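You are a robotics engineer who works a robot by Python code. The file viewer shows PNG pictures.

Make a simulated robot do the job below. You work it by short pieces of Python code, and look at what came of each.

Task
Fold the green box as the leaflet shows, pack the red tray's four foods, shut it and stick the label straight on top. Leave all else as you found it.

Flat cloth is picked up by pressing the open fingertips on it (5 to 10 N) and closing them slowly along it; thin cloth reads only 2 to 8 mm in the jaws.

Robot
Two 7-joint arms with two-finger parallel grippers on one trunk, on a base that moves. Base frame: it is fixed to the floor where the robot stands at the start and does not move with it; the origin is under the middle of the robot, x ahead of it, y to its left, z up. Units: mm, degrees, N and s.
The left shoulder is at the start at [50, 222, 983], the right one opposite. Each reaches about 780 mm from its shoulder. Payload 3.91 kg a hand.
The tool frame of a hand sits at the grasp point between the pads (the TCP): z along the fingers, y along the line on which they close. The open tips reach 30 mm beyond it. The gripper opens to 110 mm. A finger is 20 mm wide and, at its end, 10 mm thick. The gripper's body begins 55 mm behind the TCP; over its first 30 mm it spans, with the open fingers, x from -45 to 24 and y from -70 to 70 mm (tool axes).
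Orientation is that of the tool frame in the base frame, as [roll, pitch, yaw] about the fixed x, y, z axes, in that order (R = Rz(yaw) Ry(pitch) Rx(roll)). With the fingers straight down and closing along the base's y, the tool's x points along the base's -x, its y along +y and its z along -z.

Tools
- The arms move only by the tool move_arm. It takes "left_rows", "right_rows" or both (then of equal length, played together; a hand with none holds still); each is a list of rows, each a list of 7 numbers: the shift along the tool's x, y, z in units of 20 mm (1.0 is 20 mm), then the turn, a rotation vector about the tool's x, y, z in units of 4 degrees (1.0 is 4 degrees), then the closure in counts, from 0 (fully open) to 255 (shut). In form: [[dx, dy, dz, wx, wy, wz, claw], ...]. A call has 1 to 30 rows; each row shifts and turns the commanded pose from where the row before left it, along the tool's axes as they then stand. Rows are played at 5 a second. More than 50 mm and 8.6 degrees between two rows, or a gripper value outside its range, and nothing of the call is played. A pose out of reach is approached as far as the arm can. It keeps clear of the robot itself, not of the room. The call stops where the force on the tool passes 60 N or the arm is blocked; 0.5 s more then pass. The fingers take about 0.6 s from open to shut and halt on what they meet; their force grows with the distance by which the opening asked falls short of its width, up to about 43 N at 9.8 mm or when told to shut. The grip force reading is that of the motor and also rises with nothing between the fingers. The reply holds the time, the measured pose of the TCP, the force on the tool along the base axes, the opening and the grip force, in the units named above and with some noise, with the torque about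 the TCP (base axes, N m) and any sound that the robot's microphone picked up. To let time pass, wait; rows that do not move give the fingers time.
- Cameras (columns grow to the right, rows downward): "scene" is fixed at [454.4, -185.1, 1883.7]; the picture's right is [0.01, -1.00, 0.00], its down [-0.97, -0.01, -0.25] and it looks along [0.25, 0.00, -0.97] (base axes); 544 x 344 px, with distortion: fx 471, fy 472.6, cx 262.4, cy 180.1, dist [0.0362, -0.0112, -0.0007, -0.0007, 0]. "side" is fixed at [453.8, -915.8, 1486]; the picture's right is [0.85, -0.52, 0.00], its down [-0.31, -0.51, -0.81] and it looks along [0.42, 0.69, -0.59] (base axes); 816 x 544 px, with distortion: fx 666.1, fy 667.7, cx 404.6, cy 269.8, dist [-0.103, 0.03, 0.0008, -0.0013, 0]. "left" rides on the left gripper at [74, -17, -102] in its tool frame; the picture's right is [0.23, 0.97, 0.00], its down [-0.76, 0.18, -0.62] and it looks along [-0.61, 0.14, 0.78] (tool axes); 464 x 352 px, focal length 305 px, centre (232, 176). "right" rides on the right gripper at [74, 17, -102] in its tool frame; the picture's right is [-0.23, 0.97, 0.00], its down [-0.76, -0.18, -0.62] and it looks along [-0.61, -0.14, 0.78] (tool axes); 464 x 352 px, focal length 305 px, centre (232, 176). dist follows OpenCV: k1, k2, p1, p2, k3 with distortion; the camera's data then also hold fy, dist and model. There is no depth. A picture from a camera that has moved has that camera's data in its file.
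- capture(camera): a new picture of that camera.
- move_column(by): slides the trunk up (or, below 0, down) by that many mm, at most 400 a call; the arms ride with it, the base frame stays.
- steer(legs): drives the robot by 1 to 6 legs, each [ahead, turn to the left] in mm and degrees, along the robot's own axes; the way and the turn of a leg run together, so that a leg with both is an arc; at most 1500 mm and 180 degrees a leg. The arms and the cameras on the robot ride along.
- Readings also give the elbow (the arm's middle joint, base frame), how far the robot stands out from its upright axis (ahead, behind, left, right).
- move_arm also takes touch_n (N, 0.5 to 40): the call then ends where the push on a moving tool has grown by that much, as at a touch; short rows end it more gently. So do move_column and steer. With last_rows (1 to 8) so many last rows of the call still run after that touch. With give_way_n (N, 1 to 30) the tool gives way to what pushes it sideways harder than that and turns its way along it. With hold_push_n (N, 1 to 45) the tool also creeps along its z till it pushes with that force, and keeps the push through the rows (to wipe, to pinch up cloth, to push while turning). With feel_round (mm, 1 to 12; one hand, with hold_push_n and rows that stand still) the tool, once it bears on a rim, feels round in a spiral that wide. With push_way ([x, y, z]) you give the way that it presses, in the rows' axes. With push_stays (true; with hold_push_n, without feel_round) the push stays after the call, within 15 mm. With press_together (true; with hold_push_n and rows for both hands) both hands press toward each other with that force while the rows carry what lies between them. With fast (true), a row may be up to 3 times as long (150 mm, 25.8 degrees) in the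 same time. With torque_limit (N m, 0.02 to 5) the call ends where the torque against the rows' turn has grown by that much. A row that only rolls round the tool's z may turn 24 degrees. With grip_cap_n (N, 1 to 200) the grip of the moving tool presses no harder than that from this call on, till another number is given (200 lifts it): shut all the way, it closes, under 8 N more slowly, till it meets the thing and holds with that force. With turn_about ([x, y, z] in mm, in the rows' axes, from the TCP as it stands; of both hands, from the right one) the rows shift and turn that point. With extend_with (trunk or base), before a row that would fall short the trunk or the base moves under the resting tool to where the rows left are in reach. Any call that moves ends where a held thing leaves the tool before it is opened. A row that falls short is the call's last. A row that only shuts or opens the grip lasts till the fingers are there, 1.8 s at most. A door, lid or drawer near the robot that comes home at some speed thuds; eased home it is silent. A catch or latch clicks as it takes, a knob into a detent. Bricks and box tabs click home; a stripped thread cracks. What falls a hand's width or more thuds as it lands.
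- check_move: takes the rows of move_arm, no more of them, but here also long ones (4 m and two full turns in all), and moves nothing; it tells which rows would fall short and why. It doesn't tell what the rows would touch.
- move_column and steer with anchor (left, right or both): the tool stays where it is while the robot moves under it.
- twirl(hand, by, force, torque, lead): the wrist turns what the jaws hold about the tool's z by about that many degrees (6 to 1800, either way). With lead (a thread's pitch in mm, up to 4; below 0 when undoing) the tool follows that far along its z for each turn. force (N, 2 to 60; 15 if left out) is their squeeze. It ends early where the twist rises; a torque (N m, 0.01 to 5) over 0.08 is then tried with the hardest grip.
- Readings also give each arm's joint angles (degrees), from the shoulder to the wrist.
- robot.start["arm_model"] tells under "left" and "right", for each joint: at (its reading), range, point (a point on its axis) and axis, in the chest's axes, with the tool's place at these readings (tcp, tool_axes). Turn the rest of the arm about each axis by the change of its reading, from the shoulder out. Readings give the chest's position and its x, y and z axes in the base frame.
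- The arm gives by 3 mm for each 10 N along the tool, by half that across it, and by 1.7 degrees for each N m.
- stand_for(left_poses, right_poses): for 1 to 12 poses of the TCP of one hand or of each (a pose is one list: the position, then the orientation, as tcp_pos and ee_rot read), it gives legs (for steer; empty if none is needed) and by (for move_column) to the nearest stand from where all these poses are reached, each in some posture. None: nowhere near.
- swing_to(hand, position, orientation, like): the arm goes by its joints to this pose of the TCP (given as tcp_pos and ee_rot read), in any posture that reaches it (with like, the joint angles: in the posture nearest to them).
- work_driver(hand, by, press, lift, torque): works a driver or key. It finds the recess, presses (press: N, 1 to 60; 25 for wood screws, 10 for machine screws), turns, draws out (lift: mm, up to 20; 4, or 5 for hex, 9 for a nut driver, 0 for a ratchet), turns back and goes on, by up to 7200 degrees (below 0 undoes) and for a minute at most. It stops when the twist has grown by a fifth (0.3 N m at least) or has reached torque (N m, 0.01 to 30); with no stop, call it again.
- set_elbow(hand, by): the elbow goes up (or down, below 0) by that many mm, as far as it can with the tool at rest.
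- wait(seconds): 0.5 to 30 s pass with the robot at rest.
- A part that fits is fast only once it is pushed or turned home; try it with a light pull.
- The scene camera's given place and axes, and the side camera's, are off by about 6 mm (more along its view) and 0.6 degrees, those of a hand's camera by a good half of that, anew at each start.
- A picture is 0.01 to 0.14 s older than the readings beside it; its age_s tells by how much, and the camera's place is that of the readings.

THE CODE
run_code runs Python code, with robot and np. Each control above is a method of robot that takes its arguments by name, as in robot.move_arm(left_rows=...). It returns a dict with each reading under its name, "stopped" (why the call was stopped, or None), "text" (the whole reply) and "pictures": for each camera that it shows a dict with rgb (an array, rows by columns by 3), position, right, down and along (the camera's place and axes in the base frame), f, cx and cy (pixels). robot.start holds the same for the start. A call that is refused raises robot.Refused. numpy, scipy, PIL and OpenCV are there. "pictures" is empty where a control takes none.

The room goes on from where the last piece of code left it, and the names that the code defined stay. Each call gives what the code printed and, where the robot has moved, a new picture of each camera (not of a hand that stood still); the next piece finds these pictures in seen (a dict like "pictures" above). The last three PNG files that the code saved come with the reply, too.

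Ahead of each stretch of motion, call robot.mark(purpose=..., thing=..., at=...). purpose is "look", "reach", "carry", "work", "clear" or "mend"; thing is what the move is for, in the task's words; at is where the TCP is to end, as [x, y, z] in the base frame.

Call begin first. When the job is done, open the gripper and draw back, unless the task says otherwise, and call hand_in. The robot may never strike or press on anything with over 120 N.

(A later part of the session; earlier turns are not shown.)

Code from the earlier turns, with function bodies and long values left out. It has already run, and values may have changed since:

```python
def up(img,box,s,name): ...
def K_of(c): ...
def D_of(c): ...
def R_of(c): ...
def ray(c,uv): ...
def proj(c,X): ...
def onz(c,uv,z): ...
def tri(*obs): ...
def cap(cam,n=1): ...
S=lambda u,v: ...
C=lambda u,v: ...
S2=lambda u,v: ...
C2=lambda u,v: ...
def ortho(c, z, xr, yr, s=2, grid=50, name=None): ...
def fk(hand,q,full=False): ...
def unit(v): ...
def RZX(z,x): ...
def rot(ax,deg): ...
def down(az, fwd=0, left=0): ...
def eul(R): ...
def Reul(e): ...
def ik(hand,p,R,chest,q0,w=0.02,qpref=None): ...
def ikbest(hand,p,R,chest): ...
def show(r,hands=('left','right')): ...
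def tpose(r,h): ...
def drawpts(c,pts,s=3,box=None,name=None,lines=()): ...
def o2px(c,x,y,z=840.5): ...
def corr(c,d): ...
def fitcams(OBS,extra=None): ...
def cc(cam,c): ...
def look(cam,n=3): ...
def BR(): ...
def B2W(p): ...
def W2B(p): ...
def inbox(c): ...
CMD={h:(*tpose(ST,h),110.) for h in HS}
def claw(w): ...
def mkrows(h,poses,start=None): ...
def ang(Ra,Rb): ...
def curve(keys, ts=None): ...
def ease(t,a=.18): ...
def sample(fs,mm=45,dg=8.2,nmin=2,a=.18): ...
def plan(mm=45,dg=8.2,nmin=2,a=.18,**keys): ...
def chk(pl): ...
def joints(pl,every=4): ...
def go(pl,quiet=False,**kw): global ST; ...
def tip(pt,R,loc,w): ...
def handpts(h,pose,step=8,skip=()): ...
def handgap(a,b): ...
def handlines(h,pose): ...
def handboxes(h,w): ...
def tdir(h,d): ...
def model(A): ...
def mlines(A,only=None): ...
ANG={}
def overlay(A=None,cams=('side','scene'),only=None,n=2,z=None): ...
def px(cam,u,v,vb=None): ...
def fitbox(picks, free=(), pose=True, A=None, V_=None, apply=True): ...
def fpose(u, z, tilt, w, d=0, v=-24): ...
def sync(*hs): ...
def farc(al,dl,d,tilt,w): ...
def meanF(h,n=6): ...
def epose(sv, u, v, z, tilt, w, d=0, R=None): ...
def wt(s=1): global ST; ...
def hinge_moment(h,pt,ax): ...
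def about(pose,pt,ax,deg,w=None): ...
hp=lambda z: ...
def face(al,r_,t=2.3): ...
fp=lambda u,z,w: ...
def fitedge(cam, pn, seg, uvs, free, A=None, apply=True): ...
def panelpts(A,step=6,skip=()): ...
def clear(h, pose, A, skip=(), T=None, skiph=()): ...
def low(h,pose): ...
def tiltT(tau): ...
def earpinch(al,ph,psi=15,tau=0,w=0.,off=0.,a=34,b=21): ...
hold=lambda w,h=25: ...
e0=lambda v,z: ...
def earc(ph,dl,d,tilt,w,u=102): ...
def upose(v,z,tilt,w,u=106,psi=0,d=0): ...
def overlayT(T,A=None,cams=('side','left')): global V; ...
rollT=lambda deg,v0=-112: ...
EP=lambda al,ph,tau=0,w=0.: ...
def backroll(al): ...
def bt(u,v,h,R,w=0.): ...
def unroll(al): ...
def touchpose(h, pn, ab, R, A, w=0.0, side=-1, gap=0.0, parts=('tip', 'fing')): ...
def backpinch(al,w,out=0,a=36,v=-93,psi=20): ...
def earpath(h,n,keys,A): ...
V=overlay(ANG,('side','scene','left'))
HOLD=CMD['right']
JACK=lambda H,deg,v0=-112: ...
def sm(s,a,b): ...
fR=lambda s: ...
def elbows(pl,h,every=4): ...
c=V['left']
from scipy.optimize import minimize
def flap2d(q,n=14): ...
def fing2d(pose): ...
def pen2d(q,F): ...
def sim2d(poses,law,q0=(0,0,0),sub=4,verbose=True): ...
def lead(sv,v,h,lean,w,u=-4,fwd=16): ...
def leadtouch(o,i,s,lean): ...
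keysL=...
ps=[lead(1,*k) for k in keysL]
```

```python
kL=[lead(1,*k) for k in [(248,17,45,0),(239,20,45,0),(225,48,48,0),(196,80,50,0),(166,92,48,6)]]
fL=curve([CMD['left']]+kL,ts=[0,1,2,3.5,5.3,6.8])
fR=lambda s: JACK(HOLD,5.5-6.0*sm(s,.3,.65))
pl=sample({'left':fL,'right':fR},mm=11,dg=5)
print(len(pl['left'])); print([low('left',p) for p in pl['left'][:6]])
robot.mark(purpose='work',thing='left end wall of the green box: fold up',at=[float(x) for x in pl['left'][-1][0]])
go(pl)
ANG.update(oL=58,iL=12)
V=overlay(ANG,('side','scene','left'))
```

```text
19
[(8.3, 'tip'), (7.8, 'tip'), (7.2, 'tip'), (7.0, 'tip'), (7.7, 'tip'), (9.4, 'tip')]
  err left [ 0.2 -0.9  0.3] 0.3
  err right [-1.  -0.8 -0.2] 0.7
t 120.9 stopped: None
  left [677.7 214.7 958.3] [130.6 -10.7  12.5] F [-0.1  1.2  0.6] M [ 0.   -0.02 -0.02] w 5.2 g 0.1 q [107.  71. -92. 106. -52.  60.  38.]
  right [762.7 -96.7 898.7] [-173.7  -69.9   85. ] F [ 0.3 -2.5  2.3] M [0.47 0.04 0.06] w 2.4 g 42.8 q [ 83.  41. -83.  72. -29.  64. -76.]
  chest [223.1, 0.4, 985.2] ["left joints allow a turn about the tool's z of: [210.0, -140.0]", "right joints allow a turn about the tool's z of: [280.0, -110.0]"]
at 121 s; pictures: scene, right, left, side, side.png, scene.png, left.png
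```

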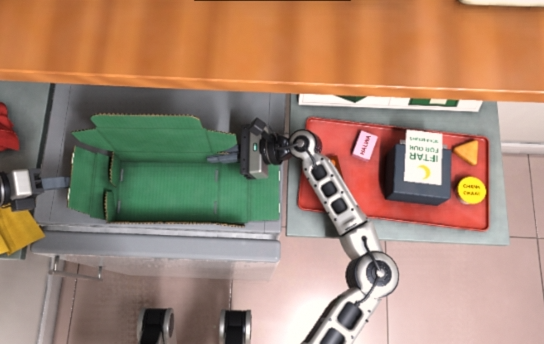

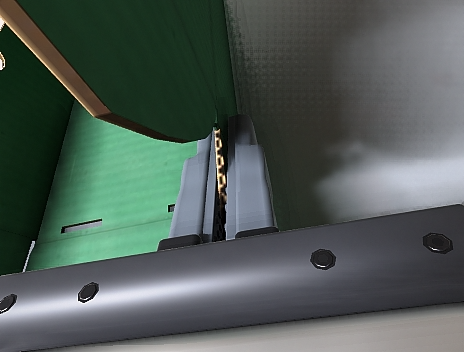

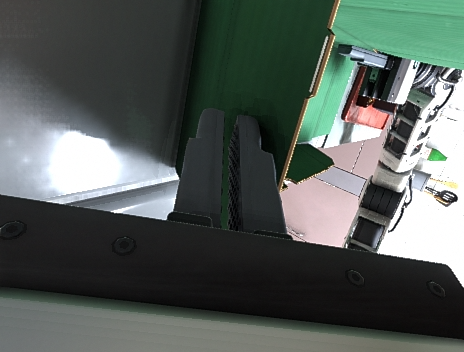

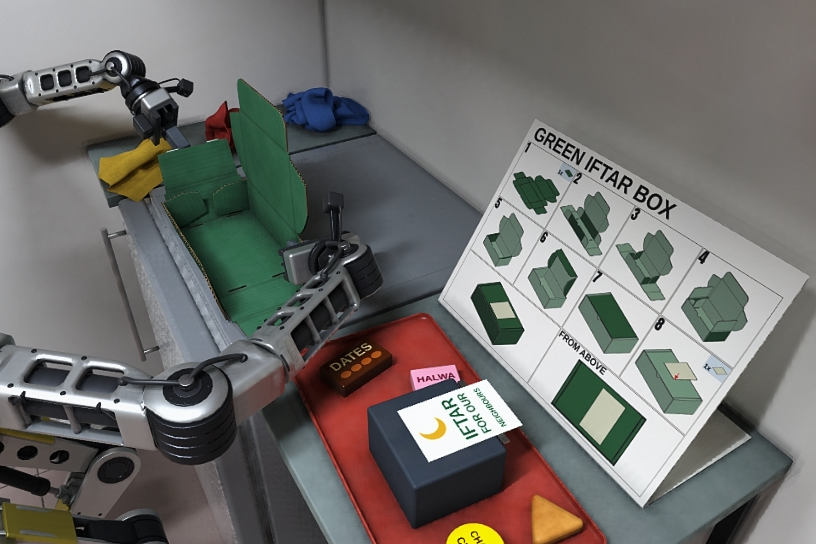

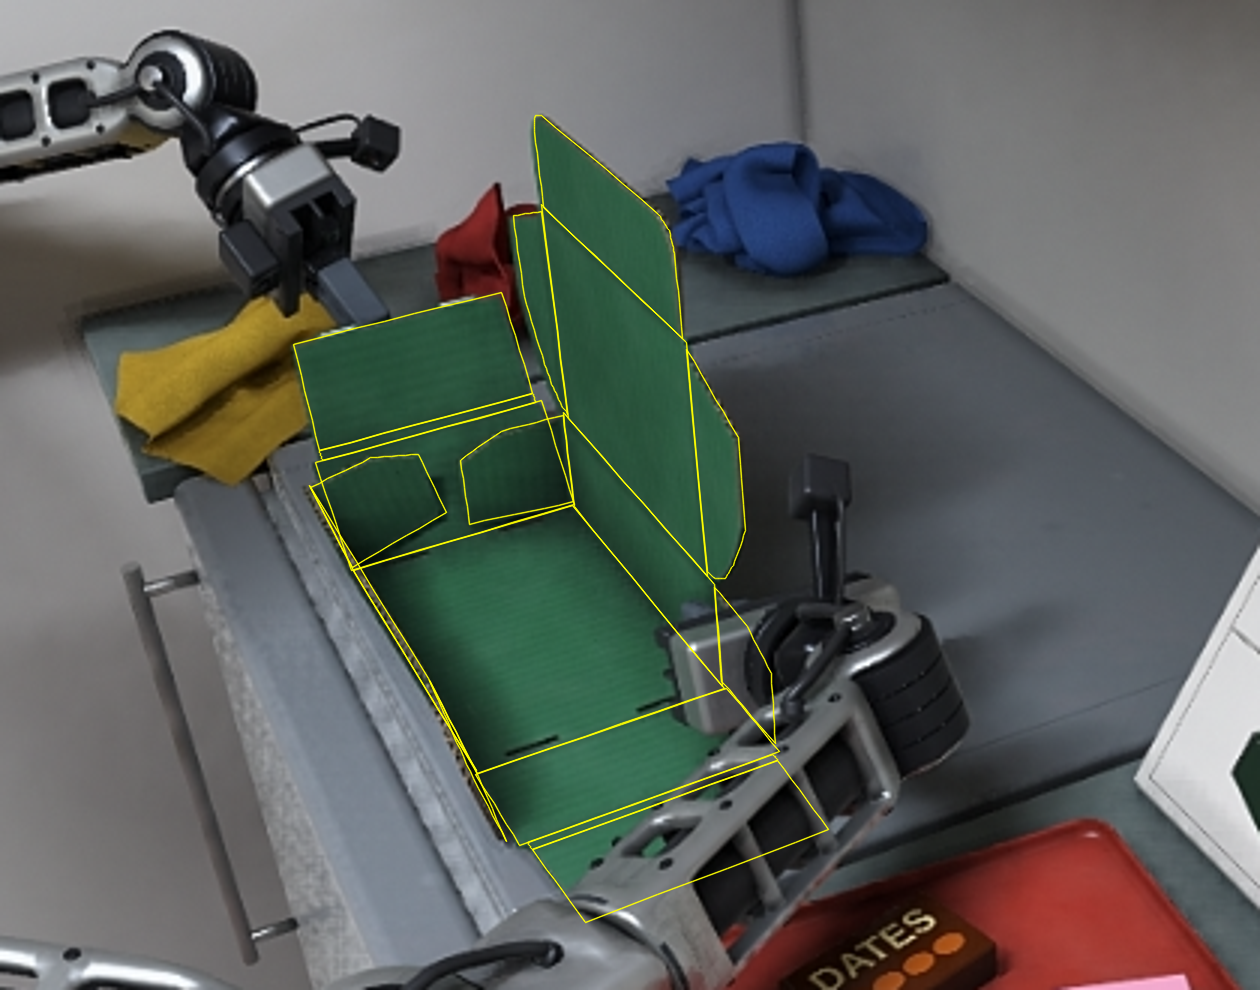

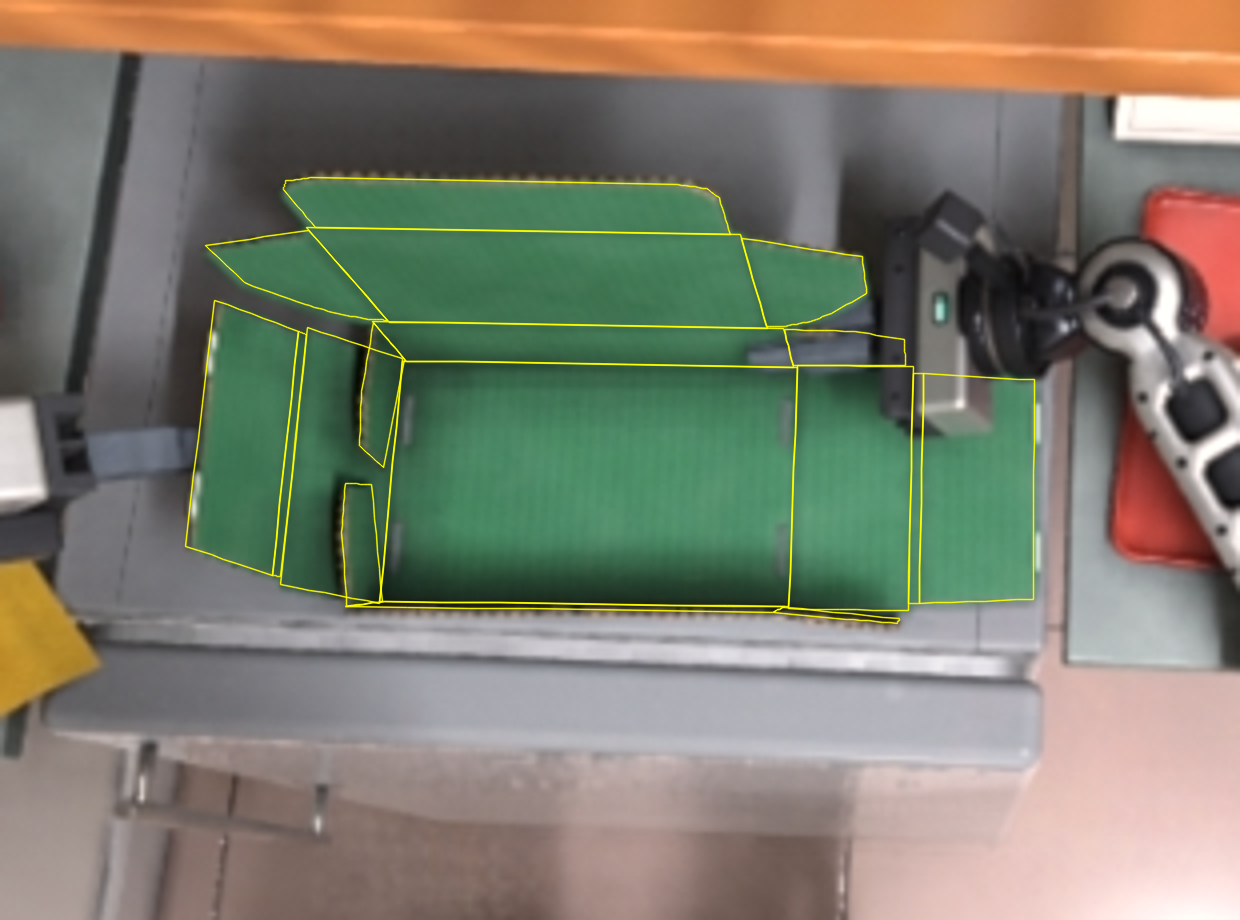

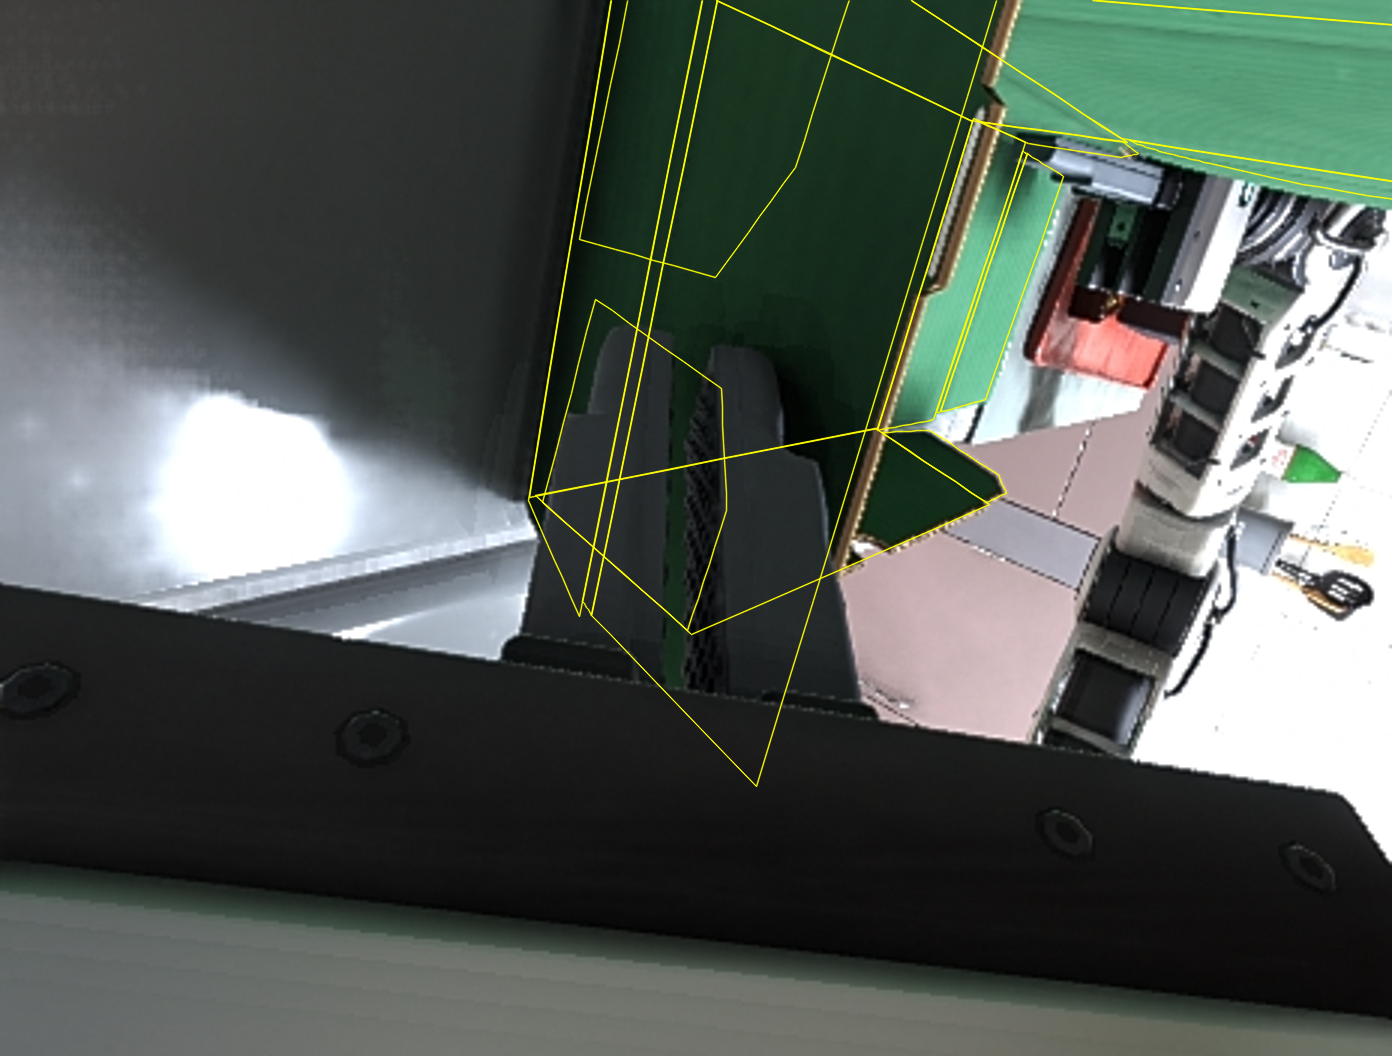

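```python
ks=[(135,99,42,28),(111,101,34,42),(88,101,26,50),(70,88,17,55),(62,68,9,54),(65,48,3,47),(75,32,0,36)]
st=[(77,13),(89,16),(90,45),(90,72),(90,100),(90,125),(90,148)]
kL=[lead(1,*k) for k in ks]
for p_,(o,i) in zip(kL,st): print(clear('left',p_,dict(ANG,oL=o,iL=i,eFL=88,eBL=88),skip=('iL',)),round(handgap(p_,CMD['right'])))
pl=plan(left=kL,mm=13,dg=4.5); chk(pl); elbows(pl,'left')
```

```text
[(23.4, 'sL', 'tip'), (29.4, 'oL', 'tip'), (39.7, 'eFL', 'tip')] 235
[(22.5, 'sL', 'tip'), (28.6, 'oL', 'tip'), (34.4, 'eFL', 'tip')] 213
[(22.7, 'sL', 'tip'), (22.8, 'oL', 'tip'), (25.9, 'eFL', 'tip')] 191
[(11.8, 'oL', 'tip'), (12.0, 'sL', 'tip'), (14.3, 'eFL', 'tip')] 170
[(5.4, 'oL', 'tip'), (5.6, 'eFL', 'tip'), (7.0, 'sL', 'tip')] 158
[(2.1, 'oL', 'tip'), (2.2, 'eFL', 'tip'), (2.4, 'eBL', 'tip')] 158
[(1.0, 'oL', 'fing'), (1.2, 'eFL', 'fing'), (1.3, 'eBL', 'tip')] 164
15 rows: every row is in reach
left 0 elbow [ 386.  497. 1020.] wrist [ 624.  346. 1082.] [108.  71. -93. 106. -53.  60.  39.] 0.0
left 4 elbow [ 425.  471. 1052.] wrist [ 625.  272. 1115.] [114.  60. -95. 108. -65.  66.  53.] 0.0
left 8 elbow [ 464.  426. 1091.] wrist [ 625.  191. 1134.] [120.  47. -99. 106. -72.  73.  63.] 0.0
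left 12 elbow [ 492.  382. 1111.] wrist [ 626.  127. 1110.] [ 121.   36. -104.  106.  -79.   79.   68.] 0.0
left 14 elbow [ 495.  377. 1110.] wrist [ 626.  120. 1096.] [ 121.   35. -106.  106.  -81.   80.   69.] 0.0
at 121 s; pictures: scene, side
```

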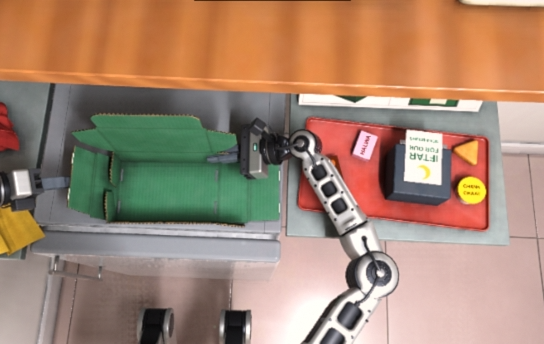

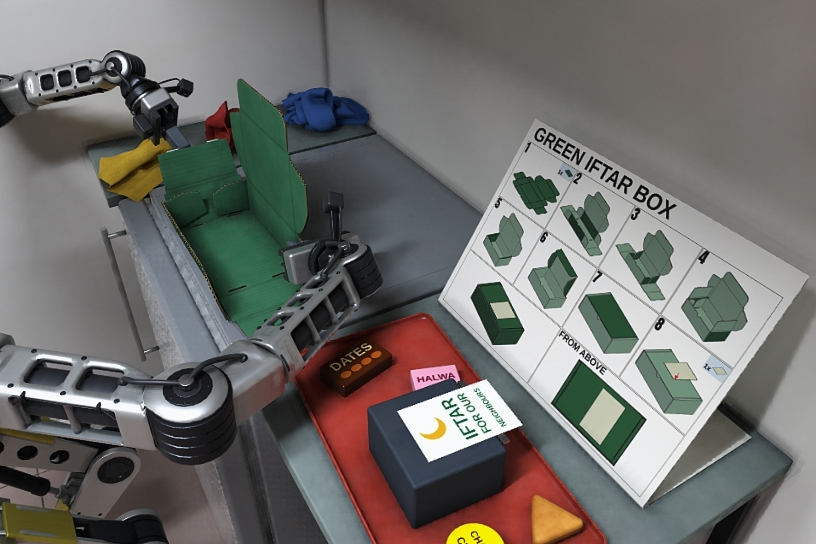

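```python
print(min(clear('left',p_,ANG,skip=[k for k in model(ANG) if k not in('lid','tuck','fL','B','F')])[0] for p_ in pl['left']))
robot.mark(purpose='work',thing='left end wall of the green box: roll the inner wall over',at=[float(x) for x in pl['left'][-1][0]])
go(pl)
ANG.update(oL=89,iL=148,eFL=88,eBL=88)
V=overlay(ANG,('side','scene','left'))
```

```text
(15.3, 'fL', 'cam')
  err left [ 1.4 -3.3 13.5] 1.6
t 124.4 stopped: None
  left [679.7 117.5 926.9] [179.  -17.3   0.9] F [-1.1  0.6 22.9] M [-0.3  -0.01  0.02] w 37.1 g 4.8 q [ 123.   35. -107.  106.  -79.   79.   69.]
  chest [223.0, -1.5, 983.9] ["left joints allow a turn about the tool's z of: [240.0, -120.0]"]
at 125 s; pictures: scene, left, side, side.png, scene.png, left.png
```

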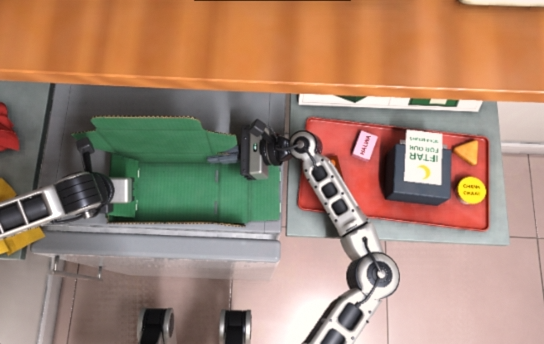

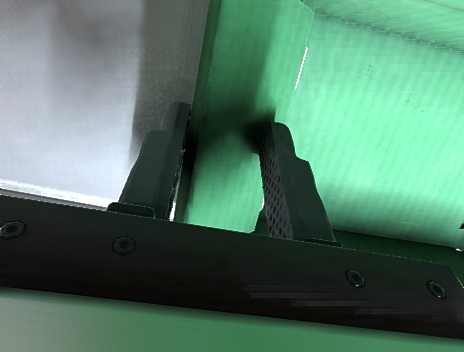

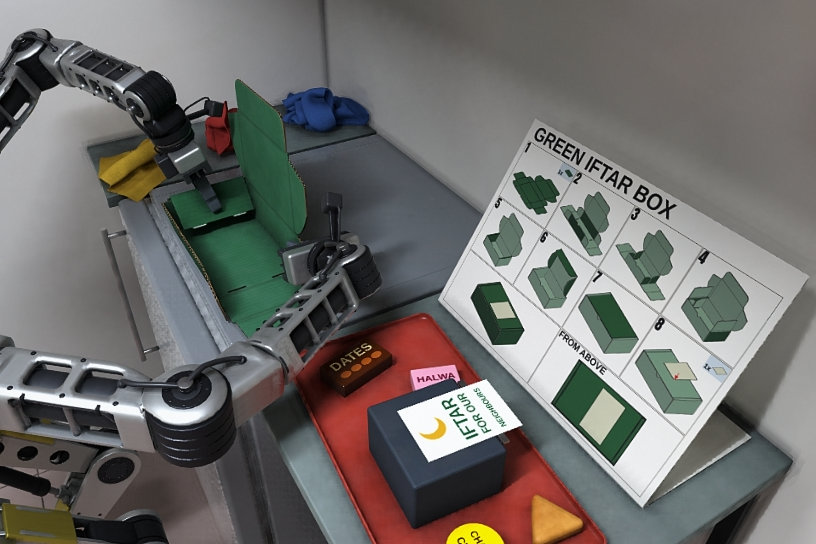

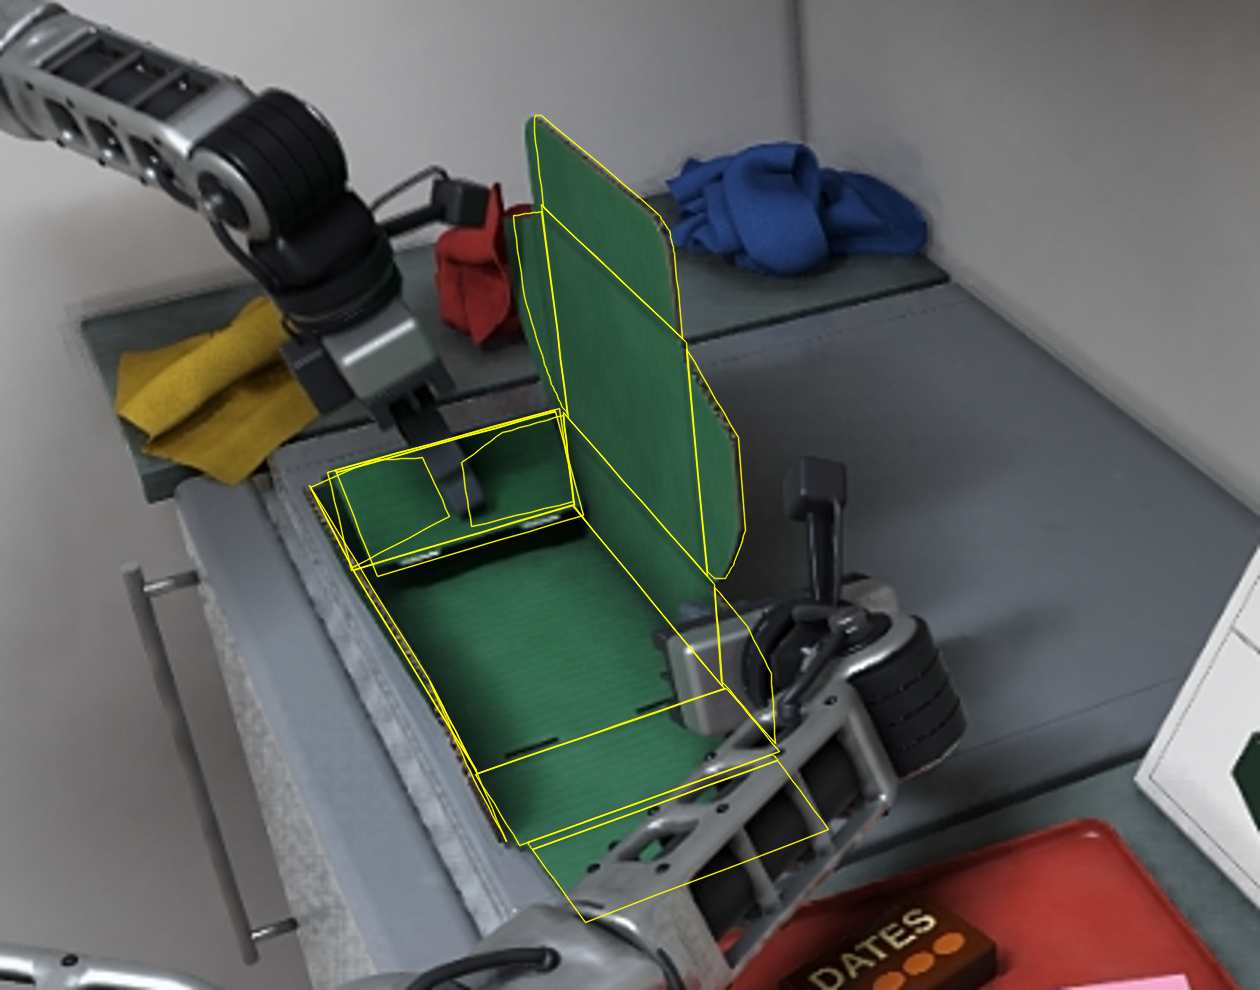

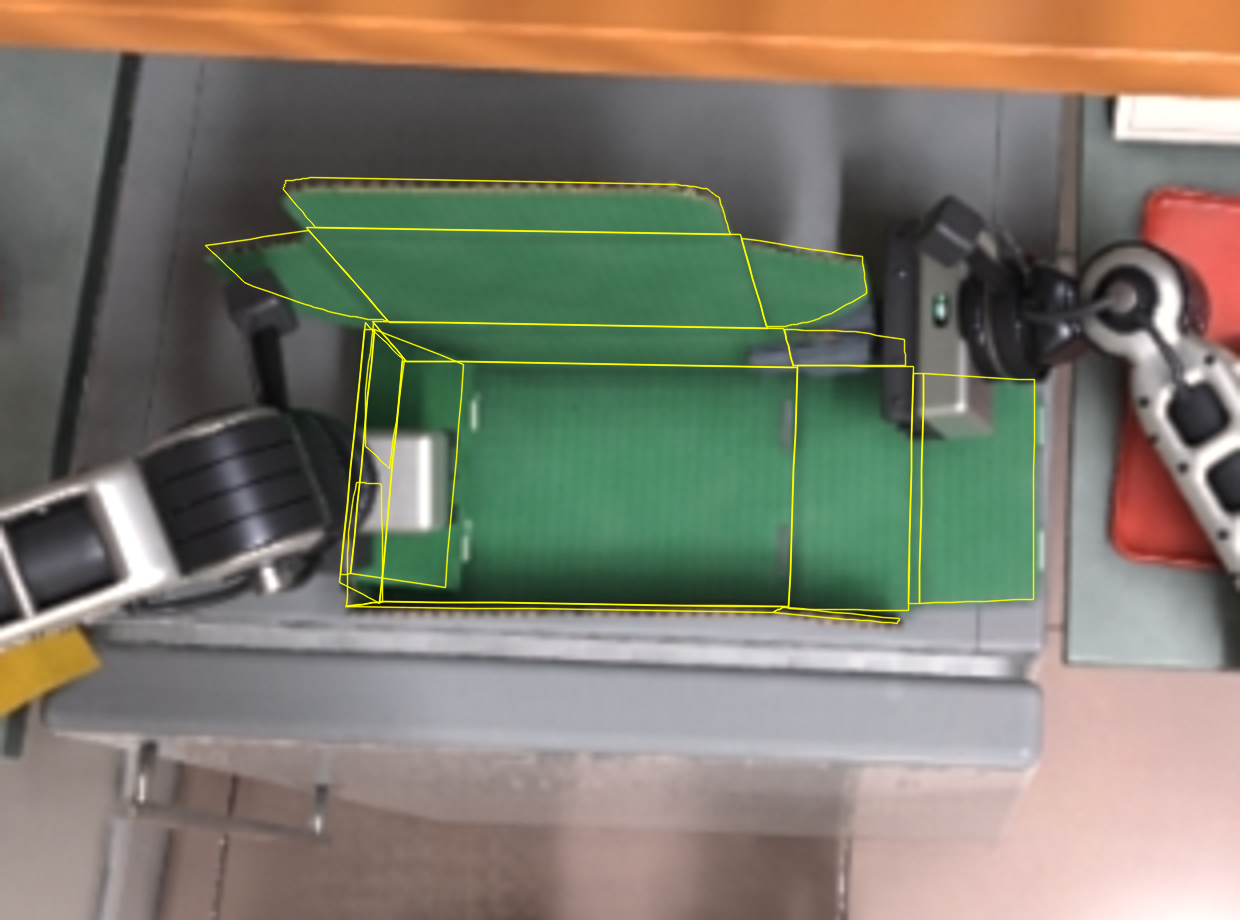

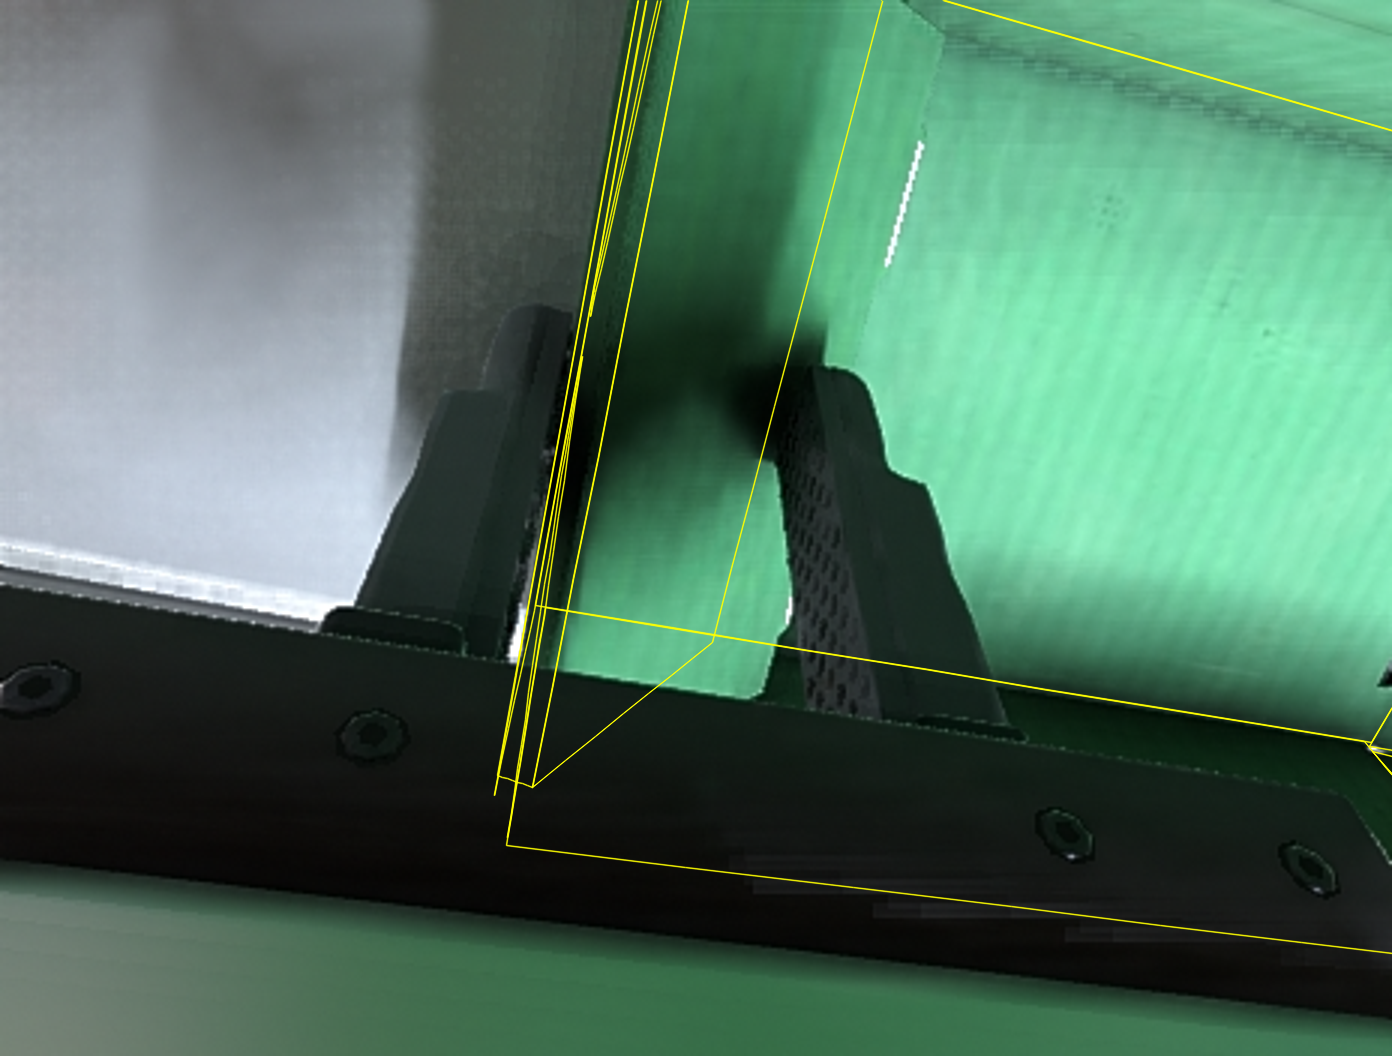

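```python
V={k:look(k,4) for k in ('side','scene','left','right')}
def zoom(c,box,s,name,gam=1.,lines=()):
    c2=dict(c); c2['rgb']=(255*(np.clip(c['rgb']/255.,0,1))**gam).astype(np.uint8); return drawpts(c2,[],s,box,name,lines)
zoom(V['side'],(150,160,270,260),10,'a.png',.65)
zoom(V['left'],(120,0,330,250),5,'b.png',.55)
zoom(V['scene'],(90,135,160,235),11,'c.png',.7)
```

```text
at 125 s; pictures: a.png, b.png, c.png
```

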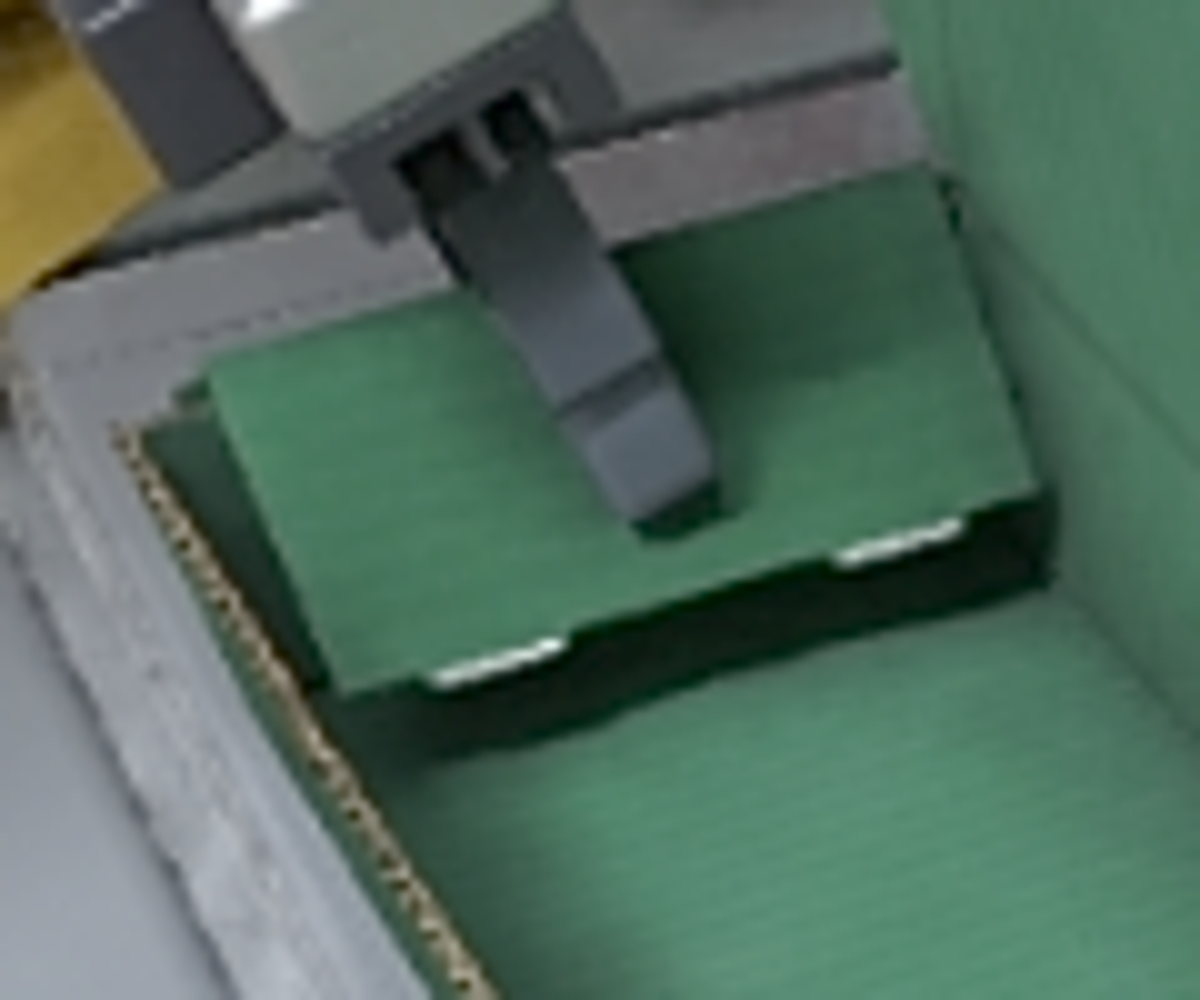

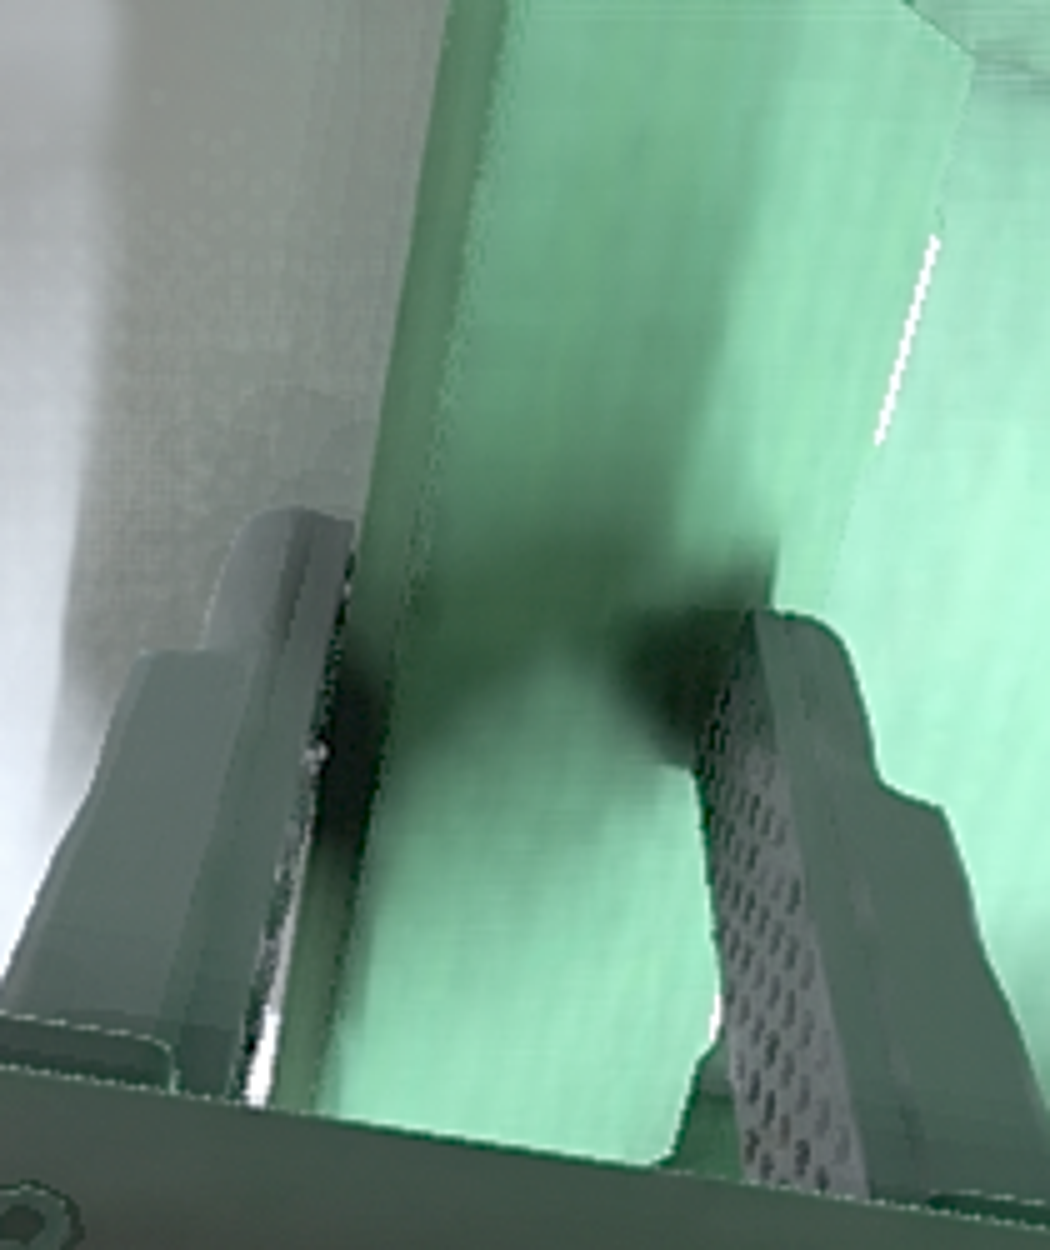

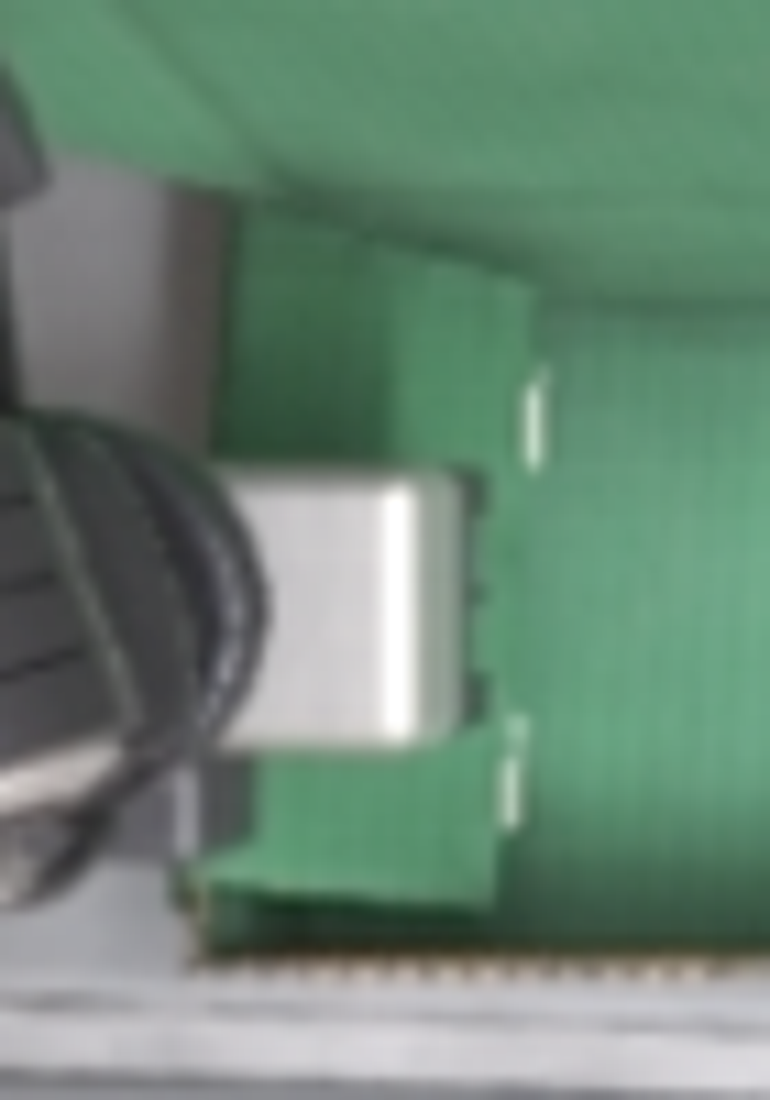

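```python
S=lambda u,v:np.array([150+u/10,160+v/10]); C=lambda u,v:np.array([90+u/11,135+v/11]); L=lambda u,v:np.array([120+u/5,v/5])
for nm,obs in {'in front-bottom':[(V['side'],S(340,697)),(V['scene'],C(497,905))],'in back-bottom':[(V['side'],S(1037,490)),(V['scene'],C(533,287)),(V['left'],L(973,62))],
  'in front-top':[(V['side'],S(205,362)),(V['scene'],C(200,870))],'in back-top':[(V['side'],S(925,165)),(V['scene'],C(243,200))],'F corner':[(V['side'],S(118,425)),(V['scene'],C(195,968))],
  'tab far end':[(V['side'],S(960,527)),(V['left'],L(936,236))],'tab near end':[(V['side'],S(836,562)),(V['left'],L(880,443))]}.items():
    X,e=tri(*obs); print(nm,W2B(X).round(1),np.round(e,1))
ST=wt(.5); show(ST)
p,R=tpose(ST,'left'); w=ST['left_gripper_width']
print('inner pad tip',W2B(p+R@[0,w/2,30]).round(1),'outer pad tip',W2B(p+R@[0,-w/2,30]).round(1),'outer pad TCP',W2B(p+R@[0,-w/2,0]).round(1))
c=V['left']; o=W2B(np.array(c['position'])); print('cam',o.round(1))
for uv in [(447,5),(362,510),(275,1100),(505,5),(415,570),(325,1110)]:
    d=BR().T@ray(c,L(*uv)); print(uv,[(o+d*(h-o[2])/d[2]).round(1) for h in (64,68,72)])
```

```text
in front-bottom [-66.7  61.   27.7] [0.2 0.2]
in back-bottom [59.2 64.2 25.8] [0.5 0.4 0.8]
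in front-top [-68.6 104.7  72. ] [0.3 0.3]
in back-top [ 62.6 109.8  69.1] [0.5 0.5]
F corner [-85.2 106.5  63.9] [0.2 0.2]
tab far end [43.6 62.2 24.2] [0.7 0.7]
tab near end [21.7 62.  24.6] [0.3 0.3]
t 125.8 stopped: None
  left [679.1 118.  922.8] [179.5 -16.9   0.9] F [-0.4 -0.7 13.9] M [-0.19  0.02  0.04] w 37.0 g 3.2 q [ 123.   35. -107.  106.  -79.   79.   69.]
  right [761.8 -97.7 896.3] [-175.   -69.8   85.9] F [-0.5 -2.  -0.9] M [0.33 0.02 0.12] w 2.4 g 43.2 q [ 83.  41. -83.  72. -29.  63. -76.]
  chest [223.5, -1.5, 983.7] []
inner pad tip [-2.6 76.5 41.7] outer pad tip [ -2.8 113.5  41.3] outer pad TCP [-11.5 113.7  70. ]
cam [ 29.4 112.8 189.7]
(447, 5) [array([ 46.1, 114.4,  64. ]), array([ 45.6, 114.3,  68. ]), array([ 45. , 114.3,  72. ])]
(362, 510) [array([  9.6, 114. ,  64. ]), array([ 10.2, 114. ,  68. ]), array([ 10.9, 113.9,  72. ])]
(275, 1100) [array([-45.4, 112.3,  64. ]), array([-43. , 112.3,  68. ]), array([-40.6, 112.4,  72. ])]
(505, 5) [array([ 47.1, 110.3,  64. ]), array([ 46.5, 110.4,  68. ]), array([ 45.9, 110.5,  72. ])]
(415, 570) [array([  5.8, 109. ,  64. ]), array([  6.5, 109.1,  68. ]), array([  7.3, 109.2,  72. ])]
(325, 1110) [array([-45.6, 107.6,  64. ]), array([-43.2, 107.8,  68. ]), array([-40.9, 107.9,  72. ])]
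at 126 s; pictures: scene, side
```

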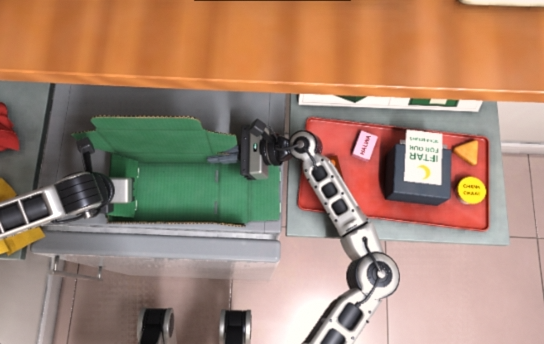

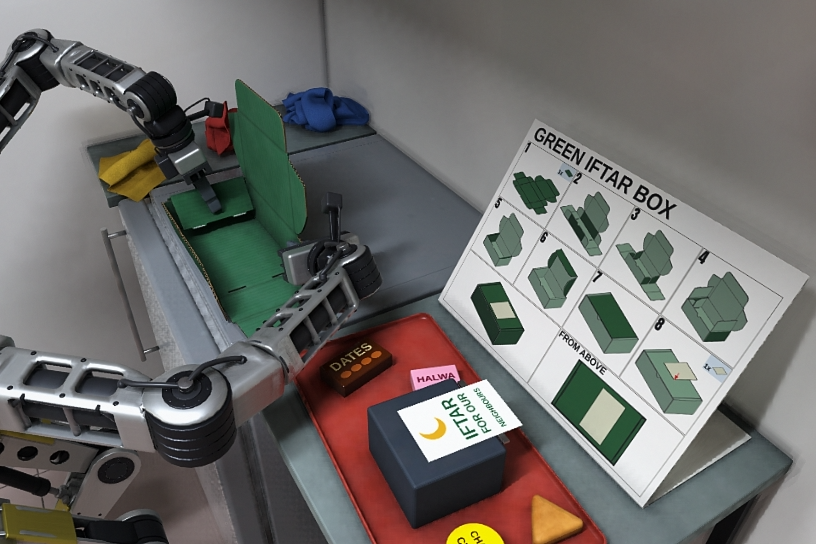

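```python
ST=wt(2); show(ST)
V={k:look(k,4) for k in ('side','scene','left')}
zoom(V['side'],(150,160,270,260),10,'a.png',.65)
zoom(V['left'],(120,0,330,250),5,'b.png',.55)
zoom(V['scene'],(90,135,160,235),11,'c.png',.7)
```

```text
t 127.8 stopped: None
  left [679.2 118.2 916.4] [179.7 -16.5   0.8] F [ 0.4 -0.4  5.3] M [-0.1  -0.01  0.04] w 36.7 g 1.9 q [ 122.   34. -108.  106.  -80.   78.   69.]
  right [762.2 -97.5 896.4] [-174.8  -70.    85.9] F [ 0.2 -1.8  1.2] M [0.37 0.06 0.17] w 2.4 g 42.6 q [ 83.  41. -83.  72. -29.  63. -76.]
  chest [222.2, -0.3, 983.9] []
at 128 s; pictures: scene, left, side, a.png, b.png, c.png
```

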